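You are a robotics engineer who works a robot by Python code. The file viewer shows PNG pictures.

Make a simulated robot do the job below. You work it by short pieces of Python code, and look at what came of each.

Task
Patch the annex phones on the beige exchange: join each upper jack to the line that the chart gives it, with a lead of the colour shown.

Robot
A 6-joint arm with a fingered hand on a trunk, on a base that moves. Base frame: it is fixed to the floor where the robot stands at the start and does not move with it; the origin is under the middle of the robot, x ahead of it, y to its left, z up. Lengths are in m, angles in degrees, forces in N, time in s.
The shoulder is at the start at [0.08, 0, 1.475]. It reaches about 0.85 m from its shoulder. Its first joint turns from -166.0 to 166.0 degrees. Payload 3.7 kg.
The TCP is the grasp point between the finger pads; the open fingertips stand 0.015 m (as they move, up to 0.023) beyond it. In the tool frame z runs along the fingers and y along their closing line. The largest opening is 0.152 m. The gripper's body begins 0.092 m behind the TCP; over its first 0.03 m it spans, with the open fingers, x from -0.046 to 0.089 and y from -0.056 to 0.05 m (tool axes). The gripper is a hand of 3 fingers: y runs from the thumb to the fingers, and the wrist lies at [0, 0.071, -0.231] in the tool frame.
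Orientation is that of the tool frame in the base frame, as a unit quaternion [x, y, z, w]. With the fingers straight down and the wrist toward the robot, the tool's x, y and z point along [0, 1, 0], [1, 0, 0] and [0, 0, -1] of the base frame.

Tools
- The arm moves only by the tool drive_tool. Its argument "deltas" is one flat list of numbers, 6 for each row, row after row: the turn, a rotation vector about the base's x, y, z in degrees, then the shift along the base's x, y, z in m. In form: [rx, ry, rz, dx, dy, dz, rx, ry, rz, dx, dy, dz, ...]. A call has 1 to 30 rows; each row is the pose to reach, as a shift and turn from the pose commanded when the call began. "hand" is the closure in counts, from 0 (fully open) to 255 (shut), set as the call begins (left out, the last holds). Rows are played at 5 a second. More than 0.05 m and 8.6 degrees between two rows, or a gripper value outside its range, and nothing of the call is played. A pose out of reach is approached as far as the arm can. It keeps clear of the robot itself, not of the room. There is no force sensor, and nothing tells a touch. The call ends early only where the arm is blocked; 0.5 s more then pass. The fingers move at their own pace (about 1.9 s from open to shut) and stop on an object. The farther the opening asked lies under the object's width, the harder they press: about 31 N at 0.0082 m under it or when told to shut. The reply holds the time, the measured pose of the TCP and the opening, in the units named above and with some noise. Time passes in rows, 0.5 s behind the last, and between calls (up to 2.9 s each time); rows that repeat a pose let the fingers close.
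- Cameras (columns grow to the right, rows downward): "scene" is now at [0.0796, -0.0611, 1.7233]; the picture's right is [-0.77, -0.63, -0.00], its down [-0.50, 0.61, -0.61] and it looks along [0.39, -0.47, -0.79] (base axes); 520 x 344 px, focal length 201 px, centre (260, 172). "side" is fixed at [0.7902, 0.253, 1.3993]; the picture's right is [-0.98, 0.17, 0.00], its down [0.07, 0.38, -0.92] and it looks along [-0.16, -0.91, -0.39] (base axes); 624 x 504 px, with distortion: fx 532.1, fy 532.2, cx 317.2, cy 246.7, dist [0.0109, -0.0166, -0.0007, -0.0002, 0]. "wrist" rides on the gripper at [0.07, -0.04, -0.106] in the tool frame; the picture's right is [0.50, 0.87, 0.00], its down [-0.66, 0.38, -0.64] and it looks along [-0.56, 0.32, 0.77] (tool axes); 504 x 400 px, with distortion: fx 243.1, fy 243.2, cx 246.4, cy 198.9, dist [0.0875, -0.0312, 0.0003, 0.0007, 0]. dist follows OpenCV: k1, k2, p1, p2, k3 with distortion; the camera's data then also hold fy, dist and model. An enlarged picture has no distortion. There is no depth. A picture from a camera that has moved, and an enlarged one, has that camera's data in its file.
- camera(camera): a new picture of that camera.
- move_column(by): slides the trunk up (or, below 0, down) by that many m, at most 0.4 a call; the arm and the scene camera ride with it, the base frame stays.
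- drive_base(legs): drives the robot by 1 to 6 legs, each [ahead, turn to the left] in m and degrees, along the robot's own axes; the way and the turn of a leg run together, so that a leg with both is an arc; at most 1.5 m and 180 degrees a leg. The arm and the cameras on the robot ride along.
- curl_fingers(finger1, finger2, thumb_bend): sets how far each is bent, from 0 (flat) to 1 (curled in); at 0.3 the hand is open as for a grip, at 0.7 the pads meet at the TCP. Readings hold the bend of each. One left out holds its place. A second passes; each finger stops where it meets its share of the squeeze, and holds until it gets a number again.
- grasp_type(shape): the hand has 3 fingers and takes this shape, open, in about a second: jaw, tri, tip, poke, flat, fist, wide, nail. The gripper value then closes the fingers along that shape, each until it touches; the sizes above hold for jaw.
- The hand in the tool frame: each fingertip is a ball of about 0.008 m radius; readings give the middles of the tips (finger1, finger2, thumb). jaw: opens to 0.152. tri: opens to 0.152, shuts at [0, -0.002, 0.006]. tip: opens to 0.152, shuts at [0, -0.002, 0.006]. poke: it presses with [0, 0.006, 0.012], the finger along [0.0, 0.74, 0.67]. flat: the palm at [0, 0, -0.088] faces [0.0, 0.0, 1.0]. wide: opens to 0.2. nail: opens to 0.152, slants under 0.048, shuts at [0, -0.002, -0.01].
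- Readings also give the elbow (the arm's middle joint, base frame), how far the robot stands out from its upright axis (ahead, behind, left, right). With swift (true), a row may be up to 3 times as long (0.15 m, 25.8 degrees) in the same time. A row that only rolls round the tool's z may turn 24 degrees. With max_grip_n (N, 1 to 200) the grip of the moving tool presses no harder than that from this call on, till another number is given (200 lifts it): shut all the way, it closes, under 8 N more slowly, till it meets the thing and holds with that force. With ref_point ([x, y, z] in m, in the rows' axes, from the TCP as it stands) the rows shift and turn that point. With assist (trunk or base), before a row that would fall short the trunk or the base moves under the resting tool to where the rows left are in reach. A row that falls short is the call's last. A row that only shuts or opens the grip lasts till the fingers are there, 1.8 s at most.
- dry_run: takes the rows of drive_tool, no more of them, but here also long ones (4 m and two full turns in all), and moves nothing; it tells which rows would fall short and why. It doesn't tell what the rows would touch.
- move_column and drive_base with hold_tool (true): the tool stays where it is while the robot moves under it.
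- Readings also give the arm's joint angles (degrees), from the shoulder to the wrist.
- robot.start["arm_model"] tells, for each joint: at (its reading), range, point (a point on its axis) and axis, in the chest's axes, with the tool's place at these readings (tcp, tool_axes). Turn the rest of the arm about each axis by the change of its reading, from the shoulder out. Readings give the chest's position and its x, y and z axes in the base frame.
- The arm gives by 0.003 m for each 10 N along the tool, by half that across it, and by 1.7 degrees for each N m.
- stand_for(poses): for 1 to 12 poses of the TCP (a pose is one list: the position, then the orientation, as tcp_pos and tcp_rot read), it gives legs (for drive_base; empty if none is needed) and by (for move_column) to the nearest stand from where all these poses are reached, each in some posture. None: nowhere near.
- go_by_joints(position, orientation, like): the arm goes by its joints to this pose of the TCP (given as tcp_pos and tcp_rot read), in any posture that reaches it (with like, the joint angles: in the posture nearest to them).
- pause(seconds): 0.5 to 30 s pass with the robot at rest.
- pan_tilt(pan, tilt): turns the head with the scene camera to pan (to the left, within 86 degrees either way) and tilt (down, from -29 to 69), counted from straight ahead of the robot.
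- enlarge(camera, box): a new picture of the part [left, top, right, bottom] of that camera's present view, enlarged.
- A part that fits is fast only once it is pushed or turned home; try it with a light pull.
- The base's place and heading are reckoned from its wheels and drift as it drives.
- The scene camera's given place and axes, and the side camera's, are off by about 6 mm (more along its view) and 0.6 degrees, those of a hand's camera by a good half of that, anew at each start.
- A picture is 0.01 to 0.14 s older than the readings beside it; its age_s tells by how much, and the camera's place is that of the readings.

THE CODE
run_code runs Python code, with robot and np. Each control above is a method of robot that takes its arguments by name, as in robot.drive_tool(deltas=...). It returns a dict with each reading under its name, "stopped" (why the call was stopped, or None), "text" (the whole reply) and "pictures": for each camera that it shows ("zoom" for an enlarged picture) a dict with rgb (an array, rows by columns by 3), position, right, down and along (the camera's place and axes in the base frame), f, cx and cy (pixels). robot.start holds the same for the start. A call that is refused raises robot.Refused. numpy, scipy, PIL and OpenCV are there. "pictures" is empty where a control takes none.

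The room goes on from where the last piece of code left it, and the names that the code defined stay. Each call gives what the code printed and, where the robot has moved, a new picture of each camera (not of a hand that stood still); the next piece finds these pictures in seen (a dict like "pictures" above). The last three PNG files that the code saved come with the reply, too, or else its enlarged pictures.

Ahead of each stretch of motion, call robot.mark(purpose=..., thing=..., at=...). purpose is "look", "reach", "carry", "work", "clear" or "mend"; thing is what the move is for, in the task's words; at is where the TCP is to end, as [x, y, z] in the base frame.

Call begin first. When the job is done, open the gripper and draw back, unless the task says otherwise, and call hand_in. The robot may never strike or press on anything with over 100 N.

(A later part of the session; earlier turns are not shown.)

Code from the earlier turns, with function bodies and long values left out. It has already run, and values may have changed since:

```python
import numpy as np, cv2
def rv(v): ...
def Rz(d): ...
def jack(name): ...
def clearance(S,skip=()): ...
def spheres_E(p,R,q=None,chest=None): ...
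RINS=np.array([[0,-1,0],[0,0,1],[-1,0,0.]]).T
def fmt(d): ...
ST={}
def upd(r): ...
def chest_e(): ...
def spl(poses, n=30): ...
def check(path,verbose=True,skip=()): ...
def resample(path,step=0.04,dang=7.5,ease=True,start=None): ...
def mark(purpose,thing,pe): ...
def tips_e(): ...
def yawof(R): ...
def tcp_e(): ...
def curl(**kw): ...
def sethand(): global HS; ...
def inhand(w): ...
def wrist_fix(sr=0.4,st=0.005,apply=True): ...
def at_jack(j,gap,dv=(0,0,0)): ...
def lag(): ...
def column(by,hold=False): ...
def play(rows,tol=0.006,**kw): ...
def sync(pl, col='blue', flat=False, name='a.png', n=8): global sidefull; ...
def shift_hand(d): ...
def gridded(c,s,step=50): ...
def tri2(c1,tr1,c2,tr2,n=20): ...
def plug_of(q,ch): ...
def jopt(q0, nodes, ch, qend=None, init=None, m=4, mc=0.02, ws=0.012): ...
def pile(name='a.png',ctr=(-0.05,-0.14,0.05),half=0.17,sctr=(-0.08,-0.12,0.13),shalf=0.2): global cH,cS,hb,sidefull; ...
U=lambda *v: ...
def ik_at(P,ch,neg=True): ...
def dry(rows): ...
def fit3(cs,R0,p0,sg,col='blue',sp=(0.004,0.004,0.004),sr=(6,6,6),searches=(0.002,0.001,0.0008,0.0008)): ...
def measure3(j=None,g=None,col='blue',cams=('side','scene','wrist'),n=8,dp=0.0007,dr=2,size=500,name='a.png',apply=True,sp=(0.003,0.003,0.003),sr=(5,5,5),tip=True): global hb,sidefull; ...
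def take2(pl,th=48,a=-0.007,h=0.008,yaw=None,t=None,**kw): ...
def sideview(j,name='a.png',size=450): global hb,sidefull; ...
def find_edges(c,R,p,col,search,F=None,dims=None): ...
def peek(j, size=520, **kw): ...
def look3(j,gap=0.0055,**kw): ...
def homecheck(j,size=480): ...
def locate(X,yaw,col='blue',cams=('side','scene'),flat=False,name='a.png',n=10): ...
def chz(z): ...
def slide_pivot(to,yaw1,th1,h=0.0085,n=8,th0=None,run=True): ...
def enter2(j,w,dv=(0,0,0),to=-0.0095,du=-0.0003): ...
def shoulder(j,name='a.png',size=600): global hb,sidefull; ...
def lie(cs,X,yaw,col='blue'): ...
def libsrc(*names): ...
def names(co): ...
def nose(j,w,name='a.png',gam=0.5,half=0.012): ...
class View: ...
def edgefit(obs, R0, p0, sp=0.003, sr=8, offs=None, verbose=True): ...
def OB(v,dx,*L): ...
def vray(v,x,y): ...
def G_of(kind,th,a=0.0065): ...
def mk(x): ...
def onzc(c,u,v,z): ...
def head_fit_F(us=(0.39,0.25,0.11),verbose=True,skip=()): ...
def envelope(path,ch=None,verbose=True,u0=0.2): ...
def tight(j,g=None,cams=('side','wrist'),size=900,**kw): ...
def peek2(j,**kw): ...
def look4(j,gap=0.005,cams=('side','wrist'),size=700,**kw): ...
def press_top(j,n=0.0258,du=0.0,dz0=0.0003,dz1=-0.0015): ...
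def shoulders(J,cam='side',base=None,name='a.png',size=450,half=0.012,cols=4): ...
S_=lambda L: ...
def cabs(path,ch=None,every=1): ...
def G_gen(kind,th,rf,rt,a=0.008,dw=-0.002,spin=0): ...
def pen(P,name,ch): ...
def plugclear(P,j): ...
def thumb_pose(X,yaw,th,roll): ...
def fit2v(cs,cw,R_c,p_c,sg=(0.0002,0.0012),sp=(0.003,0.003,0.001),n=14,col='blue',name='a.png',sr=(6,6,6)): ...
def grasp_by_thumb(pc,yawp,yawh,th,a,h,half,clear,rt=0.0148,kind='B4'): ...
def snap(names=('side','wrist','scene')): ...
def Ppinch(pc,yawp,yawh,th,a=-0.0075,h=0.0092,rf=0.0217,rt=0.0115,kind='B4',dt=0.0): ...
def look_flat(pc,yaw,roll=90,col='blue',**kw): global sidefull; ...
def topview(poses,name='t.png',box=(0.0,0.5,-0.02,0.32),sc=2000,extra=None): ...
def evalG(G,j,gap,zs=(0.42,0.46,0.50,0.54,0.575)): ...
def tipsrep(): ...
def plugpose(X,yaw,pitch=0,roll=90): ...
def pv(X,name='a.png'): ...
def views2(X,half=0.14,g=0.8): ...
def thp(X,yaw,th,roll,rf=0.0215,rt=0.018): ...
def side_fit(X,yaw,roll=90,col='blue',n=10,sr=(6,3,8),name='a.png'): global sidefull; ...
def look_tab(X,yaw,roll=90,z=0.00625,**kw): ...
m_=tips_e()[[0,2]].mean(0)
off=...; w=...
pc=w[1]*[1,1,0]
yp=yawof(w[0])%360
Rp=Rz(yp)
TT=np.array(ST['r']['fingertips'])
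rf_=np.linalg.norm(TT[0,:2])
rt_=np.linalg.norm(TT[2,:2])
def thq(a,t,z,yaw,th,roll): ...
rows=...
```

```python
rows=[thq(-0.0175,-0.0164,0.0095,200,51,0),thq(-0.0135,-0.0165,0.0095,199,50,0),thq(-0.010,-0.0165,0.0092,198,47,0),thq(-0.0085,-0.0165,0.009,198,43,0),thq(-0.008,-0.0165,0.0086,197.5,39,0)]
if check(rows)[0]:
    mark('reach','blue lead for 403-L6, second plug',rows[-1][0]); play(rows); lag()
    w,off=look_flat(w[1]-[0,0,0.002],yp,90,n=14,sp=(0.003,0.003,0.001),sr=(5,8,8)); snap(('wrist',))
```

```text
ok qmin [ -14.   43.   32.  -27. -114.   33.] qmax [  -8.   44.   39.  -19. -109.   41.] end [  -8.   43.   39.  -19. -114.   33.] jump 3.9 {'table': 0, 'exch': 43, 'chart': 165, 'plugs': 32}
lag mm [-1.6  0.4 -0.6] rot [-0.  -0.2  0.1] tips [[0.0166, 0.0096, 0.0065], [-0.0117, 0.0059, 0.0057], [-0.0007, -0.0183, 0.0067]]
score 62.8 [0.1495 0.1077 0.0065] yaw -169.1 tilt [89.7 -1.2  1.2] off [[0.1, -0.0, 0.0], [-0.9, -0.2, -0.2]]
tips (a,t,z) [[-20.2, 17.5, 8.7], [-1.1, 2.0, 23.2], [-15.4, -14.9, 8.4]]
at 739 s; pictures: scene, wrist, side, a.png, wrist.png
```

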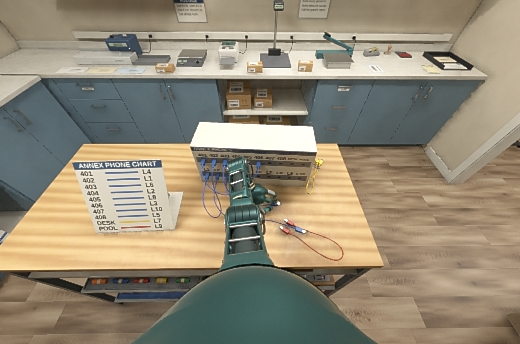

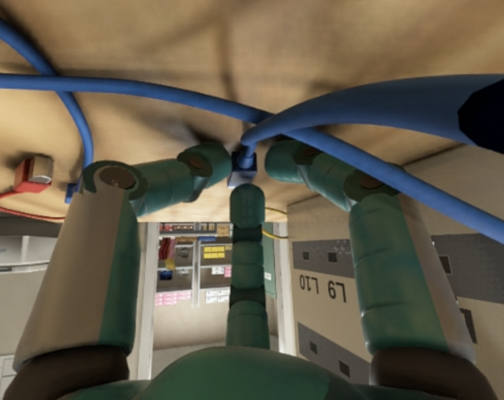

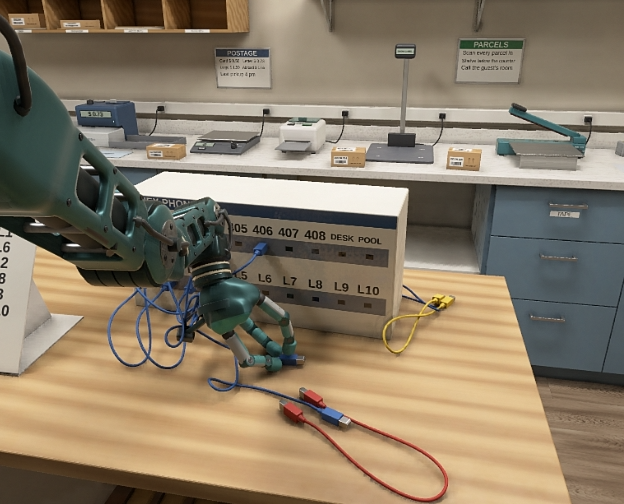

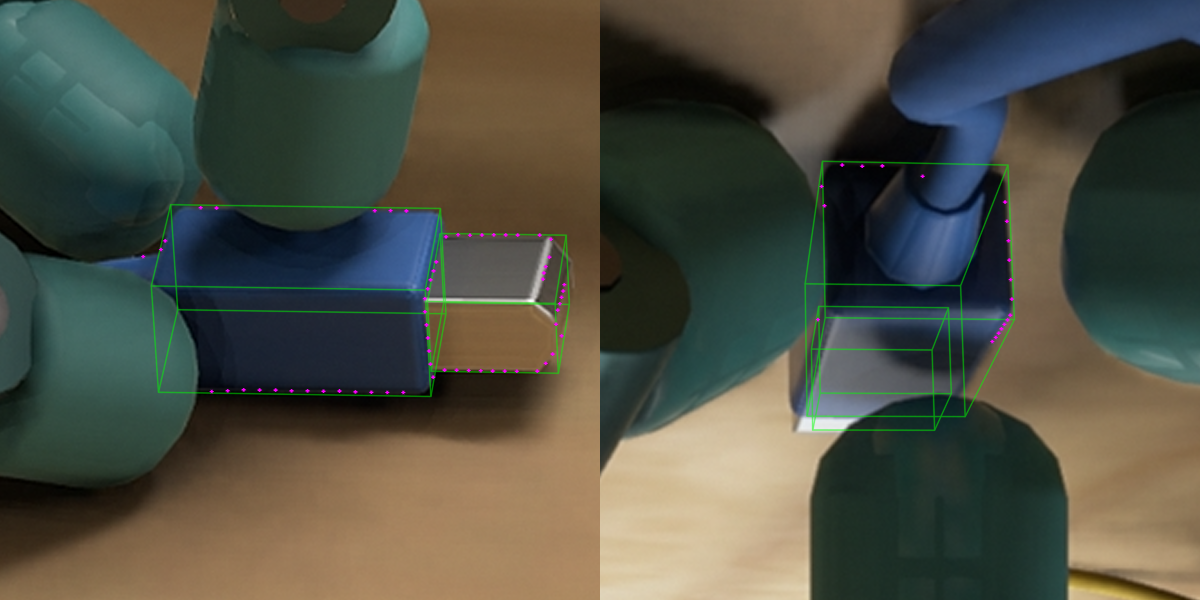

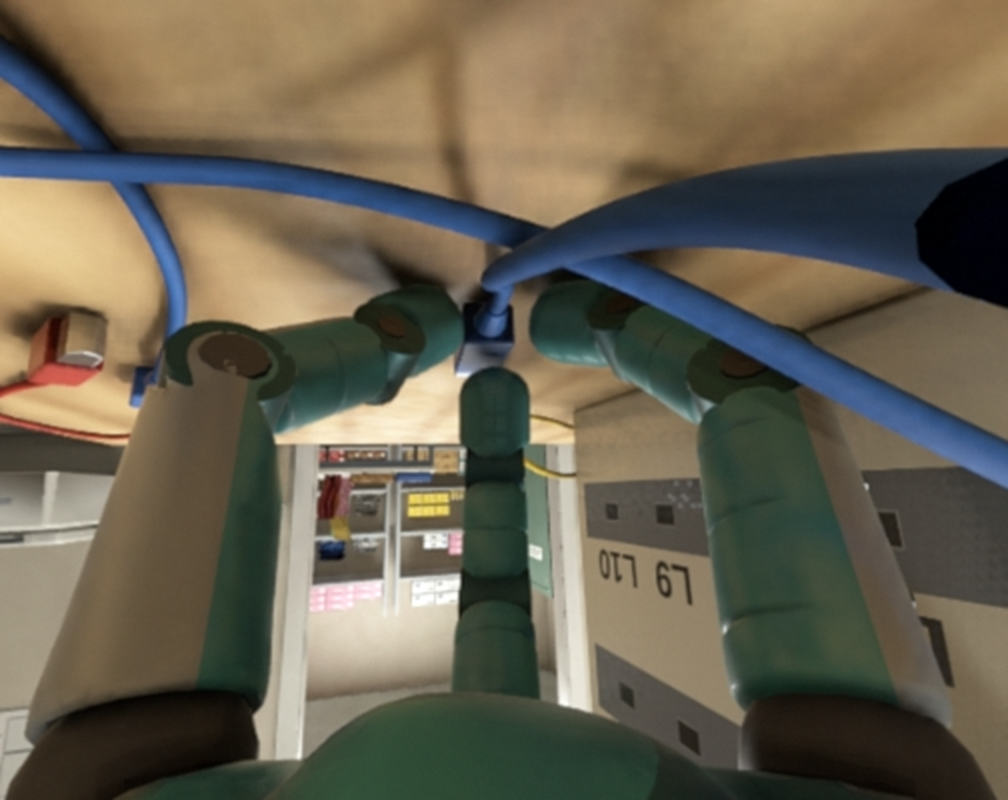

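```python
c1,c2=views2(np.array([0.26,0.14,0.05]),0.075)
```

```text
at 739 s; pictures: a.png, b.png
```

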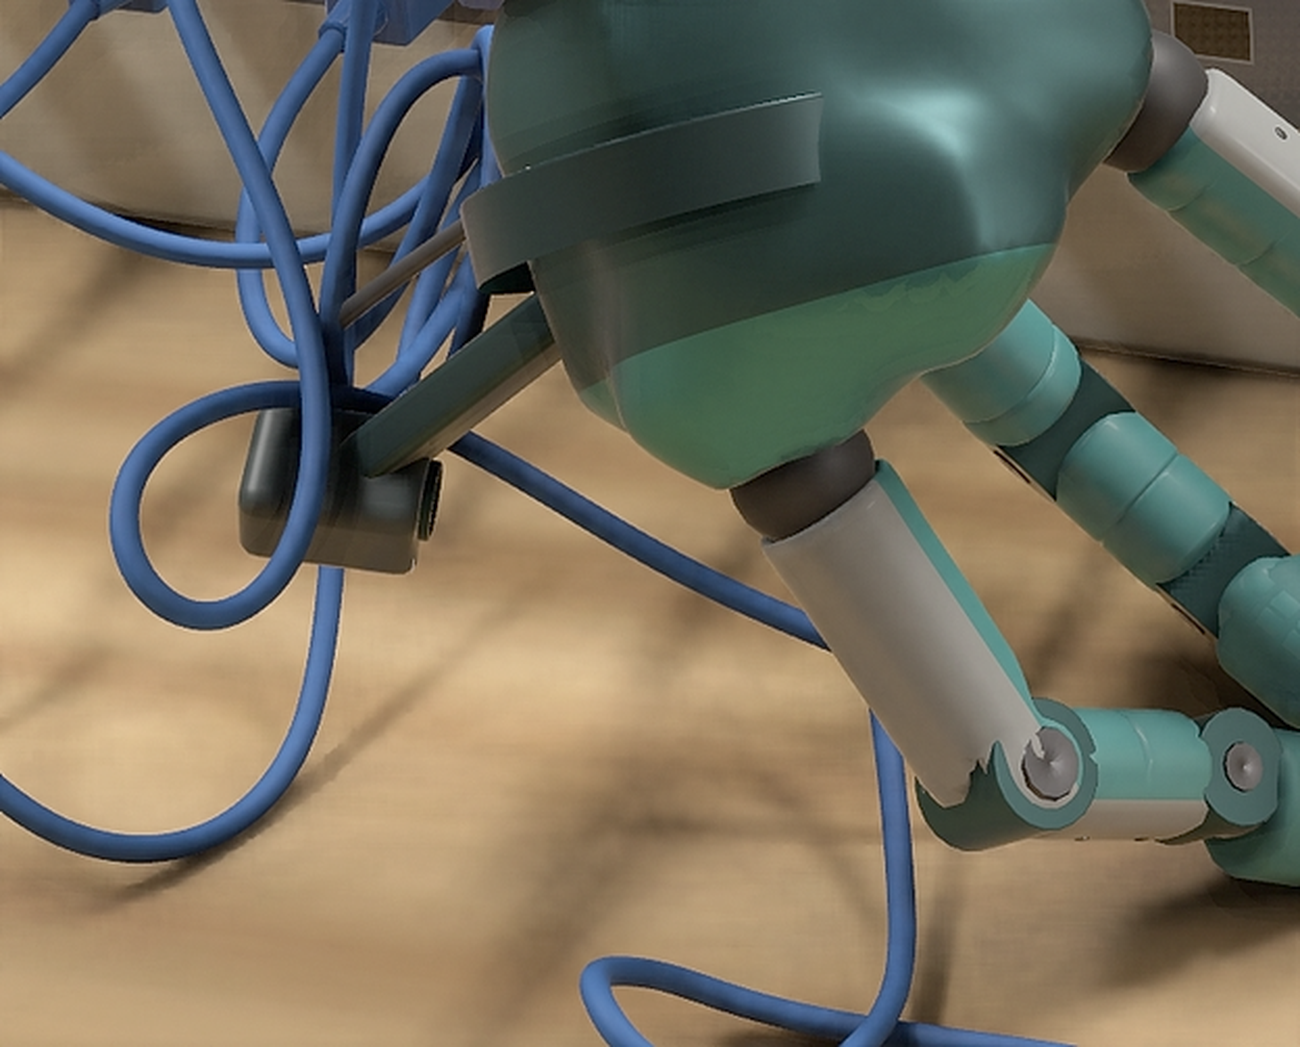

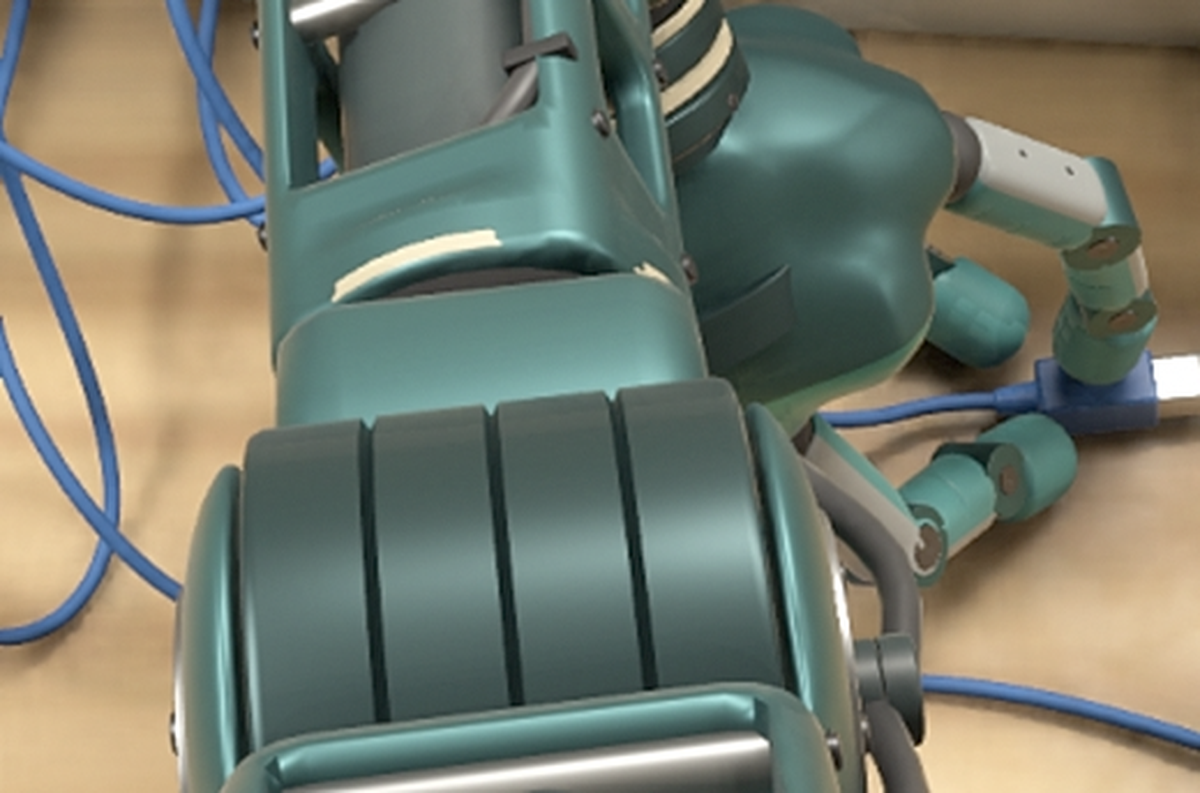

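```python
shift_hand(off); pc=w[1]*[1,1,0]; yp=189.5; Rp=Rz(yp)
rows=[thq(-0.0165,-0.0158,0.0088,197,42,0),thq(-0.0168,-0.0166,0.009,196,46,0),thq(-0.015,-0.0167,0.009,195,48,0),thq(-0.011,-0.0167,0.009,195,48,0),thq(-0.008,-0.0167,0.0089,195,48,0)]
for P in [tcp_e()]+rows: print(((TT@P[1].T+P[0]-pc)@Rp*1e3).round(1).tolist())
if check(rows)[0]:
    play(rows); lag()
    w,off=look_flat(w[1],yp,90,n=14,sp=(0.003,0.003,0.001),sr=(5,8,8)); snap(('wrist',))
```

```text
[[-20.6, 17.1, 8.7], [-1.1, 1.9, 23.2], [-15.0, -15.3, 8.4]]
[[-21.8, 16.6, 9.0], [-3.2, 1.2, 24.4], [-16.5, -15.8, 8.8]]
[[-21.5, 15.9, 9.1], [-4.4, 0.1, 25.6], [-16.8, -16.6, 9.0]]
[[-19.1, 15.9, 9.1], [-2.9, -0.3, 26.1], [-15.0, -16.7, 9.0]]
[[-15.1, 15.9, 9.1], [1.1, -0.3, 26.1], [-11.0, -16.7, 9.0]]
[[-12.1, 15.9, 9.0], [4.1, -0.3, 26.0], [-8.0, -16.7, 8.9]]
ok qmin [ -11.   44.   25.  -23. -112.   36.] qmax [  -9.   48.   37.  -20. -107.   44.] end [ -10.   47.   26.  -23. -107.   43.] jump 6.5 {'table': 0, 'exch': 46, 'chart': 188, 'plugs': 24}
lag mm [ 1.9  0.  -0.6] rot [-0.3 -0.2  0.1] tips [[0.0166, 0.0096, 0.0065], [-0.0117, 0.0059, 0.0057], [-0.0007, -0.0183, 0.0067]]
score 67.7 [0.1495 0.1077 0.0064] yaw -166.9 tilt [89.6  1.2 -1.2] off [[-0.0, -0.0, -0.0], [1.3, 0.5, 1.4]]
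tips (a,t,z) [[-12.5, 16.4, 10.3], [2.8, -0.8, 27.3], [-10.4, -16.3, 10.3]]
at 740 s; pictures: scene, wrist, side, a.png, wrist.png
```

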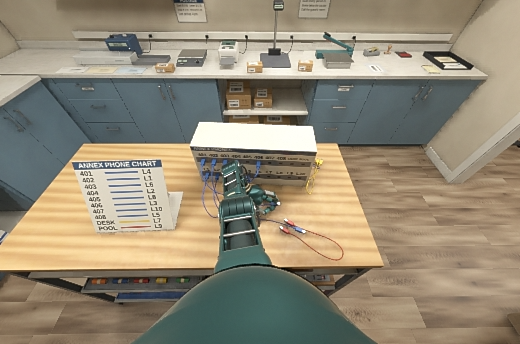

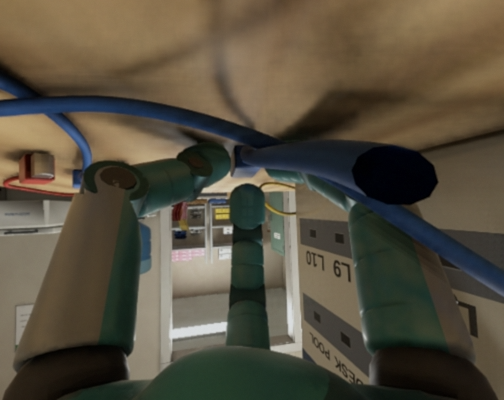

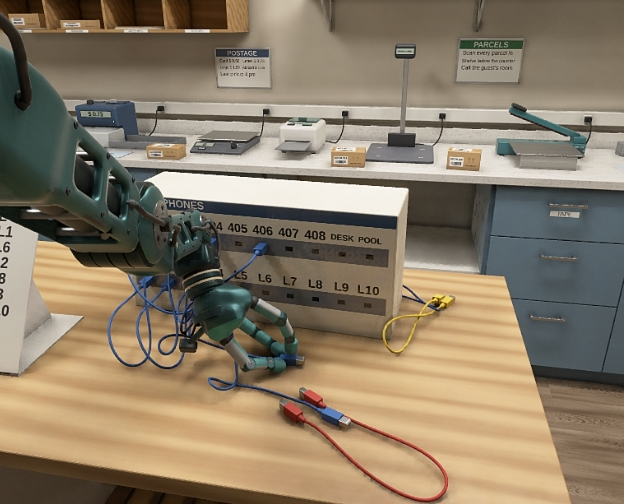

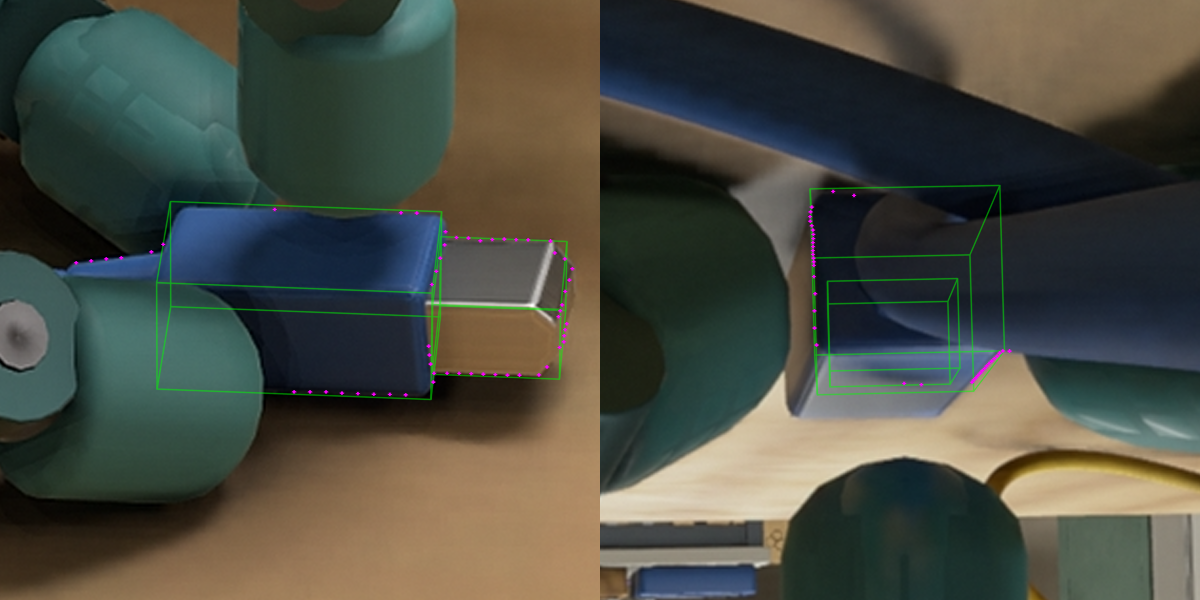

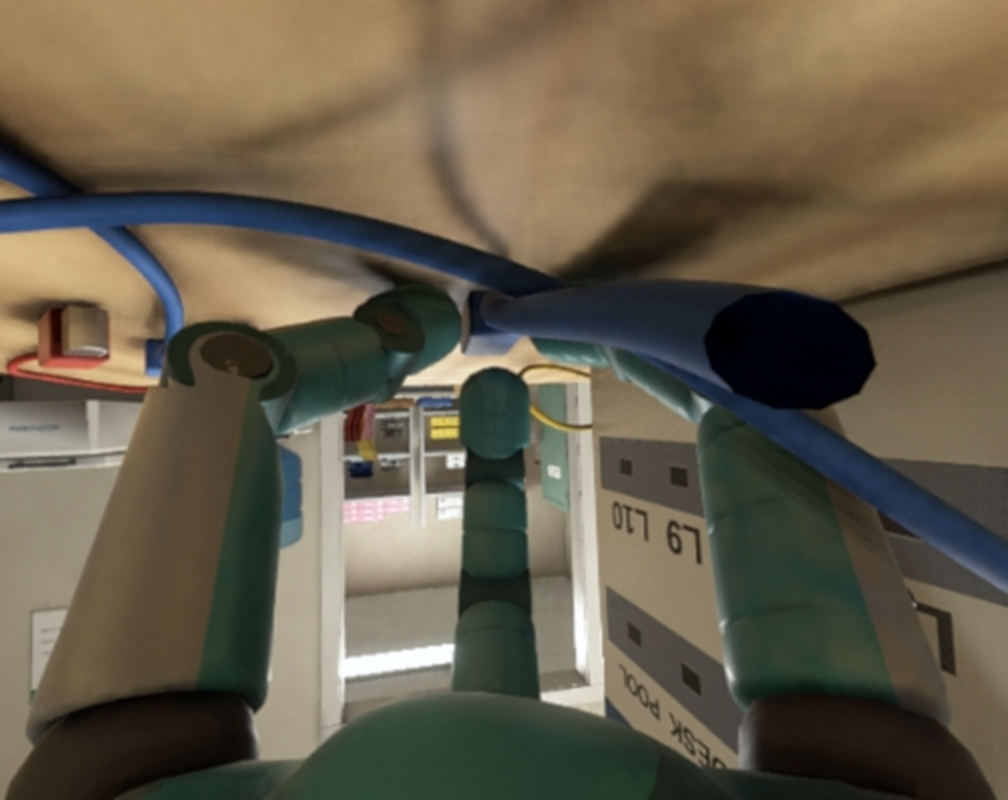

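```python
p,R=tcp_e(); play([(p+Rz(189)@[0.0028,-0.0003,-0.0009],R)]); 
curl(thumb_bend=0.708); tipsrep()
upd(robot.pause(seconds=0.6)); tipsrep(); sethand()
m_=tips_e()[[0,2]].mean(0); pv(m_+Rz(198)@[0.007,0,0],'b.png')
```

```text
[0.63, 0.68, 0.7] [[18.6, 9.9, 6.6], [-11.7, 5.9, 5.7], [-0.8, -11.1, 10.0]] apart 28.8
[0.63, 0.68, 0.7] [[18.6, 9.9, 6.6], [-11.7, 5.9, 5.7], [-0.8, -11.1, 10.0]] apart 28.8
at 742 s; pictures: scene, wrist, side, b.png
```

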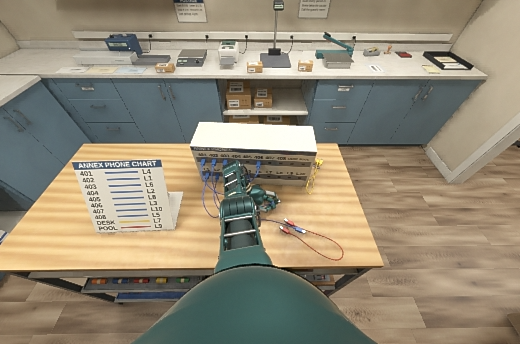

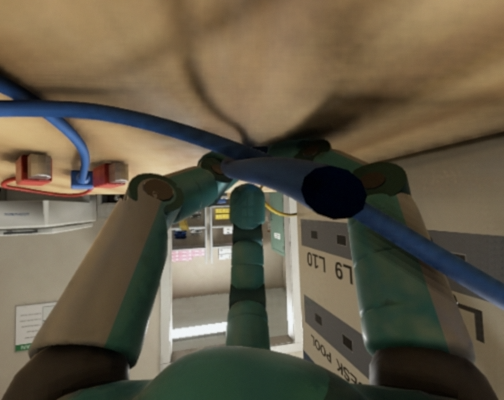

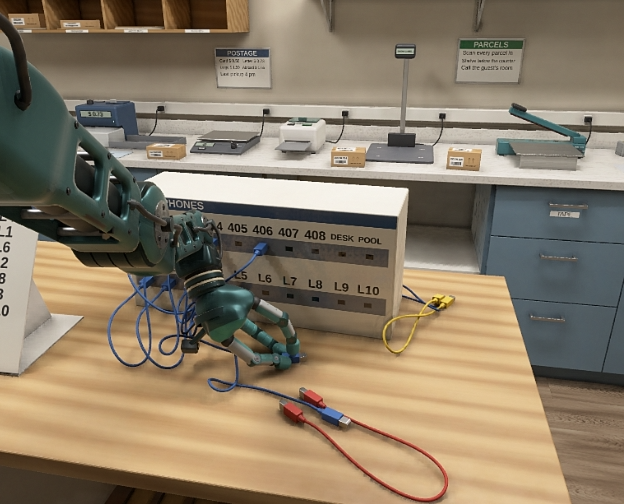

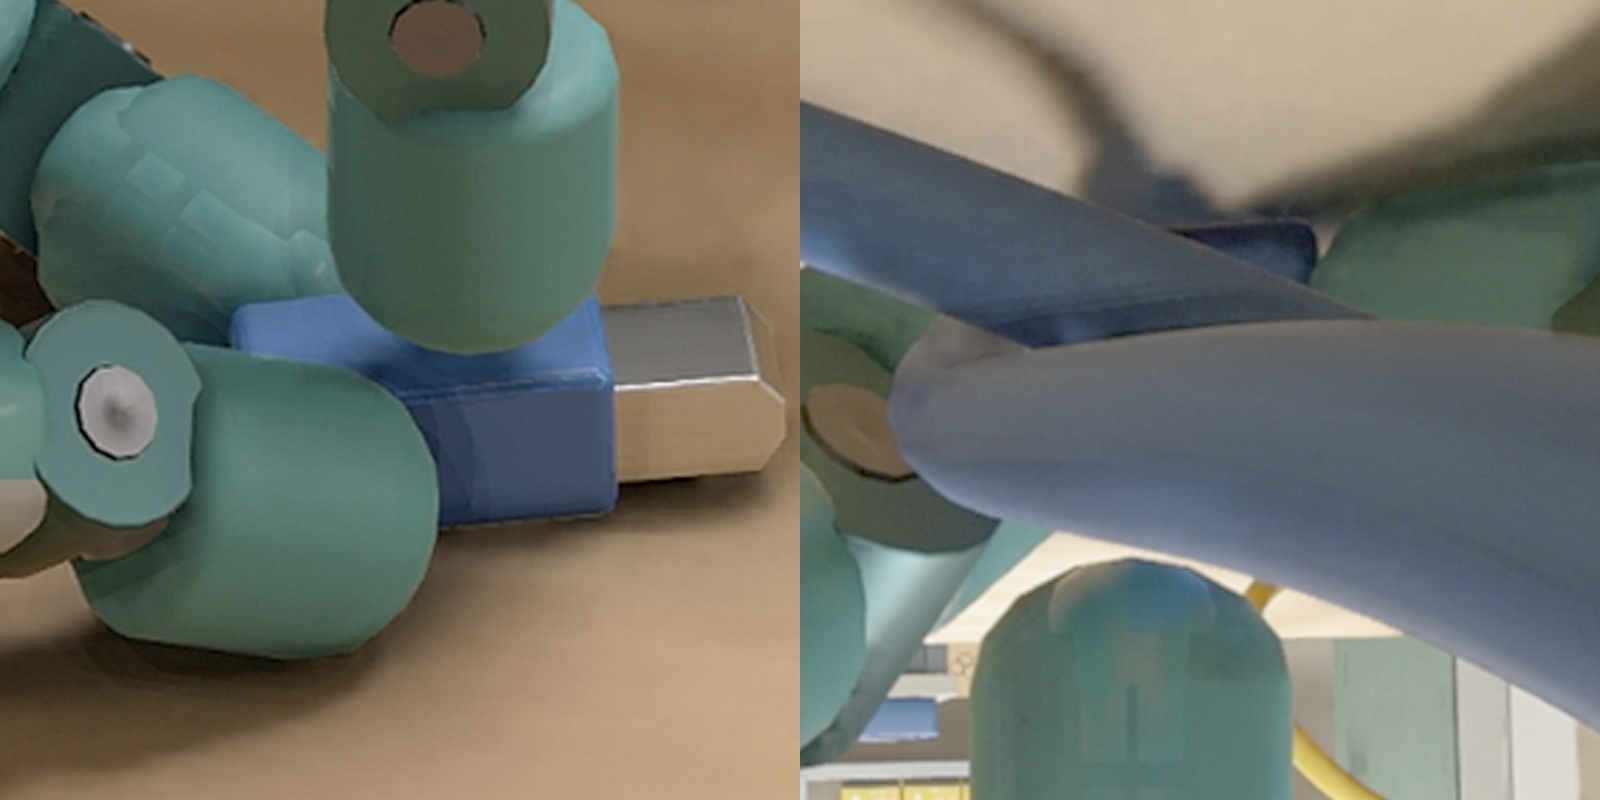

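```python
p,R=tcp_e(); mt=np.array(ST['r']['fingertips'])[[0,2]].mean(0); m_=p+R@mt
rows=[(m_+d-Rz(a_)@R@mt,Rz(a_)@R) for d,a_ in (([-0.001,0,0.002],0),([-0.004,0.001,0.005],2),([-0.010,0.003,0.008],5),([-0.014,0.004,0.010],8))]
print([ik_at(P,chest_e())[[2,4]].round().tolist() for P in rows])
if check(rows)[0]:
    mark('carry','blue lead for 403-L6, second plug',jack('L6')+[0,0.035,0.01]); play(rows); lag(); tipsrep(); sethand()
    m_=tips_e()[[0,2]].mean(0); pv(m_+Rz(208)@[0.007,0,0],'b.png')
```

```text
[[29.0, -108.0], [37.0, -112.0], [46.0, -114.0], [52.0, -115.0]]
LIMIT qmin [ -10.   36.   29.  -30. -115.   28.] qmax [  -9.   46.   52.  -23. -108.   42.] end [  -9.   36.   52.  -30. -115.   28.] jump 8.9 {'table': 1, 'exch': 45, 'chart': 199, 'plugs': 25}
at 742 s; pictures: none, as the robot has not moved
```

```python
rows=rows[:3]
if check(rows)[0]:
    mark('carry','blue lead for 403-L6, second plug',jack('L6')+[0,0.035,0.01]); play(rows); tipsrep(); column(0.022); tipsrep(); sethand()
    m_=tips_e()[[0,2]].mean(0); pv(m_+Rz(208)@[0.007,0,0],'b.png')
    try: w,off=look_flat(m_+Rz(208)@[0.008,0,-0.002],209,85,n=16,sp=(0.003,0.003,0.003),sr=(8,8,8))
    except Exception as e: print(e)
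```

```text
ok qmin [ -10.   38.   29.  -28. -114.   32.] qmax [  -9.   46.   46.  -23. -108.   42.] end [  -9.   38.   46.  -28. -114.   32.] jump 8.9 {'table': 1, 'exch': 45, 'chart': 199, 'plugs': 25}
[0.63, 0.68, 0.7] [[18.6, 9.9, 6.6], [-11.7, 5.9, 5.7], [-0.8, -11.1, 10.0]] apart 28.8
[0.63, 0.68, 0.7] [[18.6, 9.9, 6.6], [-11.7, 5.9, 5.7], [-0.8, -11.1, 10.0]] apart 28.8
score 48.0 [0.138  0.1038 0.0355] yaw -150.9 tilt [86.5  0.8 -0.7] off [[0.0, 0.0, 0.0], [0.0, -0.1, -0.1]]
tips (a,t,z) [[-10.1, 14.0, 36.8], [2.3, -7.2, 55.0], [-7.8, -14.6, 38.6]]
at 745 s; pictures: scene, wrist, side, b.png, a.png
```

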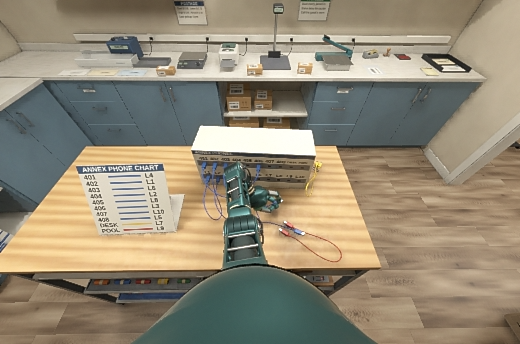

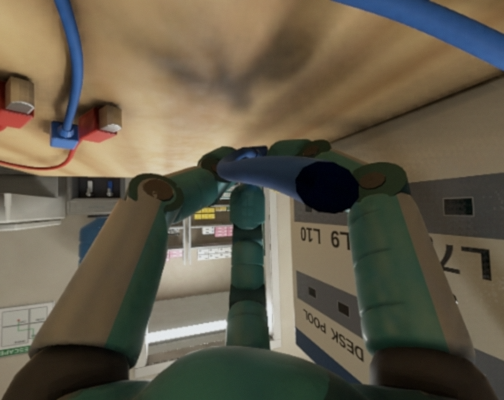

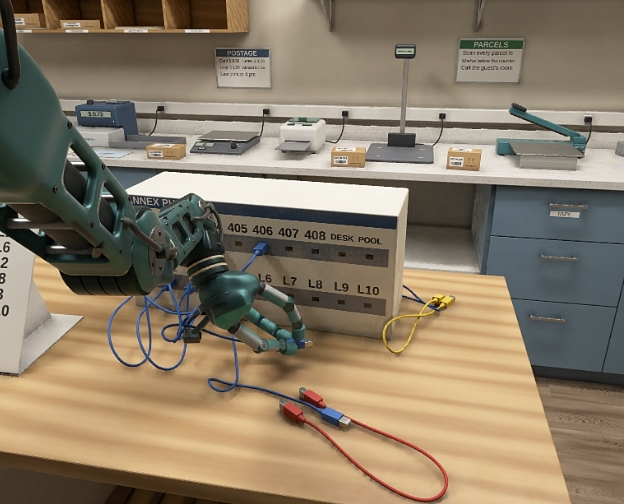

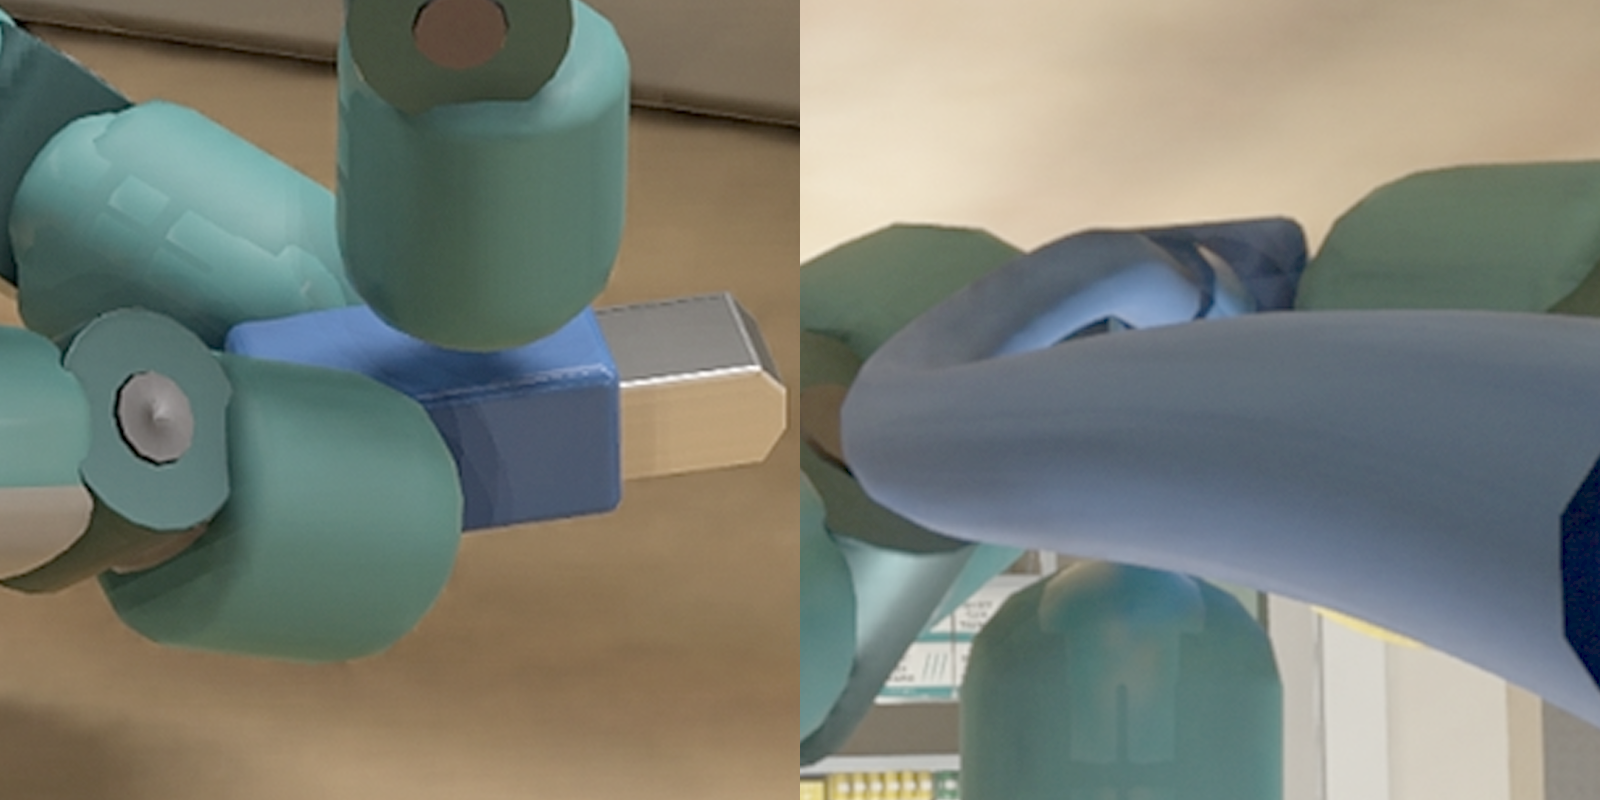

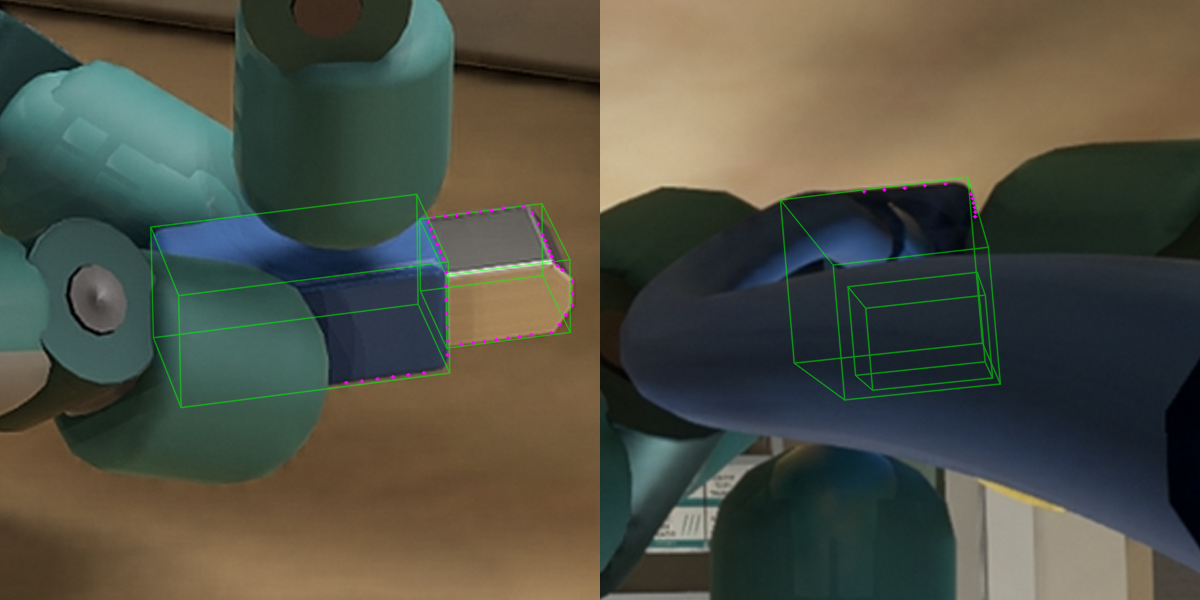

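```python
inhand(w)
def RI_(roll=0,yaw=0,pitch=0): return Rz(yaw)@RINS@rv([np.radians(roll),0,0])@rv([0,0,np.radians(pitch)])
for roll in (0,2,3):
  for yw in (0,2):
    ST['RI']=RI_(roll,yw)
    for gap in (-0.005,-0.008):
        P=at_jack('L6',gap); print(roll,yw,gap,ik_at(P,chest_e()).round(),plugclear(P,'406'),plugclear(P,'L5'),cabs([P])['D'],fmt(clearance(spheres_E(*P,None,chest_e()))),(P[0]+P[1]@[0,0,-0.11]).round(3))
S=spheres_E(*P,None,chest_e()); print(S[14:22].round(4))
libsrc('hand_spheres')
```

```text
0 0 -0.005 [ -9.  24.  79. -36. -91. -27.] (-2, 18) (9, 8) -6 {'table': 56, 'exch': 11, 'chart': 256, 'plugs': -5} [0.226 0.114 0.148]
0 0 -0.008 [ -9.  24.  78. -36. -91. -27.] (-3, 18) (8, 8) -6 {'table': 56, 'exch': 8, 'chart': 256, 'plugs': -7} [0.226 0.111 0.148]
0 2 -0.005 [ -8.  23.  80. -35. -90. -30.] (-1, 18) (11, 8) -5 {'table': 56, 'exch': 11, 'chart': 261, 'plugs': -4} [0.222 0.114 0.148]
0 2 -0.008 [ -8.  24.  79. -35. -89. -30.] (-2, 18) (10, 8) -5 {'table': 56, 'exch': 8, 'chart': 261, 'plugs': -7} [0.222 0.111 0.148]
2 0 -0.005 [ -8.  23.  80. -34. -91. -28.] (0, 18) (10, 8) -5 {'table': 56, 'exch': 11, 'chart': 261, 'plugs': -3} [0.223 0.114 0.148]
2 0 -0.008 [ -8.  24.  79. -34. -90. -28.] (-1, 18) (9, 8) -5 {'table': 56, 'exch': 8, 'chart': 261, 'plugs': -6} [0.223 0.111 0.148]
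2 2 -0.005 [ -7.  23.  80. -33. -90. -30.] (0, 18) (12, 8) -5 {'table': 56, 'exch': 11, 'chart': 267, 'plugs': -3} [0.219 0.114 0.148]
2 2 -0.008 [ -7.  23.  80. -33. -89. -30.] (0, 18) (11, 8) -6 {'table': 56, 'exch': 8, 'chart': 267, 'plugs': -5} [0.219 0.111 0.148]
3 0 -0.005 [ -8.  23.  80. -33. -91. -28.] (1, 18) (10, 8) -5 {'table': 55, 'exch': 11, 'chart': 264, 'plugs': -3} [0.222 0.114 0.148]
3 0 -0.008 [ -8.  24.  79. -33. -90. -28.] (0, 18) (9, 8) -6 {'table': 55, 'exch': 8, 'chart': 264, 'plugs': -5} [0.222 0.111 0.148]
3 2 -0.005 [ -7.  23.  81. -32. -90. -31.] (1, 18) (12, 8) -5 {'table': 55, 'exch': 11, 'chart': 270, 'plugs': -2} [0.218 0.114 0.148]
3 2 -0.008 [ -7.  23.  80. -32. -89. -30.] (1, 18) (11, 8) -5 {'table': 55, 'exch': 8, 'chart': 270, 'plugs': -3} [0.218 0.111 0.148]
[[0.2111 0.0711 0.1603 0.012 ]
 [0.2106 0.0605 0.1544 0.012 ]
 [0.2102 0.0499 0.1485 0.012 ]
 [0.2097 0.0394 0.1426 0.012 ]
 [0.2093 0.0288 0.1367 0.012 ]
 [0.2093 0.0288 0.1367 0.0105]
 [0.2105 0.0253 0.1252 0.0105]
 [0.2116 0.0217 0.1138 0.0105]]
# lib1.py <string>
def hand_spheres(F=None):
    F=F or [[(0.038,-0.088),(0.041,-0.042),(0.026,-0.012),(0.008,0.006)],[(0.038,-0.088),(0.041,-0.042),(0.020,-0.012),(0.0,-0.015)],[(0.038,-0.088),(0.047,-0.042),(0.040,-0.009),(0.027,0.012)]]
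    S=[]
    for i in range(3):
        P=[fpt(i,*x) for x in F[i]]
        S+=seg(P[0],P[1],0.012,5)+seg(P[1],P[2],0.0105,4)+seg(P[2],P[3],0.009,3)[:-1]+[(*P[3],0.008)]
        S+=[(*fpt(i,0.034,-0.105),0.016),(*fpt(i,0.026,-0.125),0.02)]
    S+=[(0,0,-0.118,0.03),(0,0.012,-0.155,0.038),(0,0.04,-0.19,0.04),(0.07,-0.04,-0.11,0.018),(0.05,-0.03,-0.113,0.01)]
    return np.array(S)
at 745 s; pictures: none, as the robot has not moved
```

```python
ST['RI']=RI_(1.0,0.5)
key=[plugpose([0.142,0.106,0.040],224,0,87.5),plugpose([0.160,0.100,0.050],247,0,89),plugpose([0.192,0.075,0.060],265,0,91),at_jack('L6',0.022,(-0.004,0,0)),at_jack('L6',0.010)]
path=spl(key,8); ok=check(path)[0]; print(cabs(path))
print([plugclear(P,'406')[0] for P in path[::4]],[plugclear(P,'L5')[0] for P in path[::4]],[ik_at(P,chest_e())[4].round() for P in path[::4]])
```

```text
LIMIT qmin [ -10.   14.   50.  -40. -116.  -30.] qmax [ -7.  37.  93. -29. -92.  30.] end [ -9.  21.  84. -35. -92. -29.] jump 3.3 {'table': 30, 'exch': 26, 'chart': 205, 'plugs': 3}
{'D': -5, 'C': 24, 'E': 4, 'F': 13, 'B': 26}
[73, 89, 98, 102, 99, 94, 85, 71, 52, 24] [70, 75, 80, 84, 87, 91, 89, 78, 63, 37] [np.float64(-115.0), np.float64(-116.0), np.float64(-115.0), np.float64(-113.0), np.float64(-110.0), np.float64(-107.0), np.float64(-103.0), np.float64(-99.0), np.float64(-96.0), np.float64(-94.0)]
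at 745 s; pictures: none, as the robot has not moved
```

```python
column(0.012)
key=[plugpose([0.142,0.104,0.048],224,-1,88.5),plugpose([0.160,0.098,0.054],247,0,90),plugpose([0.192,0.075,0.060],265,0,91),at_jack('L6',0.022,(-0.004,0,0)),at_jack('L6',0.010)]
path=spl(key,8)
if check(path)[0]:
    play(resample(path,0.018,7)); lag(); tipsrep()
    f=wrist_fix(sr=0.3,st=0.004); w=tight('L6'); snap(('wrist',))
```

```text
ok qmin [ -10.   14.   49.  -39. -115.  -28.] qmax [ -7.  37.  90. -29. -90.  31.] end [ -9.  21.  81. -35. -90. -27.] jump 3.1 {'table': 41, 'exch': 26, 'chart': 205, 'plugs': 3}
lag mm [ 0.5  1.  -0.1] rot [-0.   0.1 -0.2] tips [[0.0186, 0.0099, 0.0066], [-0.0117, 0.0059, 0.0057], [-0.0008, -0.0111, 0.01]]
[0.63, 0.68, 0.7] [[18.6, 9.9, 6.6], [-11.7, 5.9, 5.7], [-0.8, -11.1, 10.0]] apart 28.8
face: n 9 inl 9 med 0.53 rot [-0.16  0.1  -0.24] shift mm [ 1.3   0.84 -1.47]
score 25.8 n [9, 18] med 0.24 offsets [[0.0, 0.0, 0.0], [-0.1, -0.0, -0.0]]
   tip-jack [-0.23  8.   -0.07] angles [ 2.4 -0.2  2.9]
   pinch in plug [[-12.9, 2.3, -14.7], [-10.5, 3.5, 14.0]]
at 748 s; pictures: scene, wrist, side, a.png, wrist.png
```

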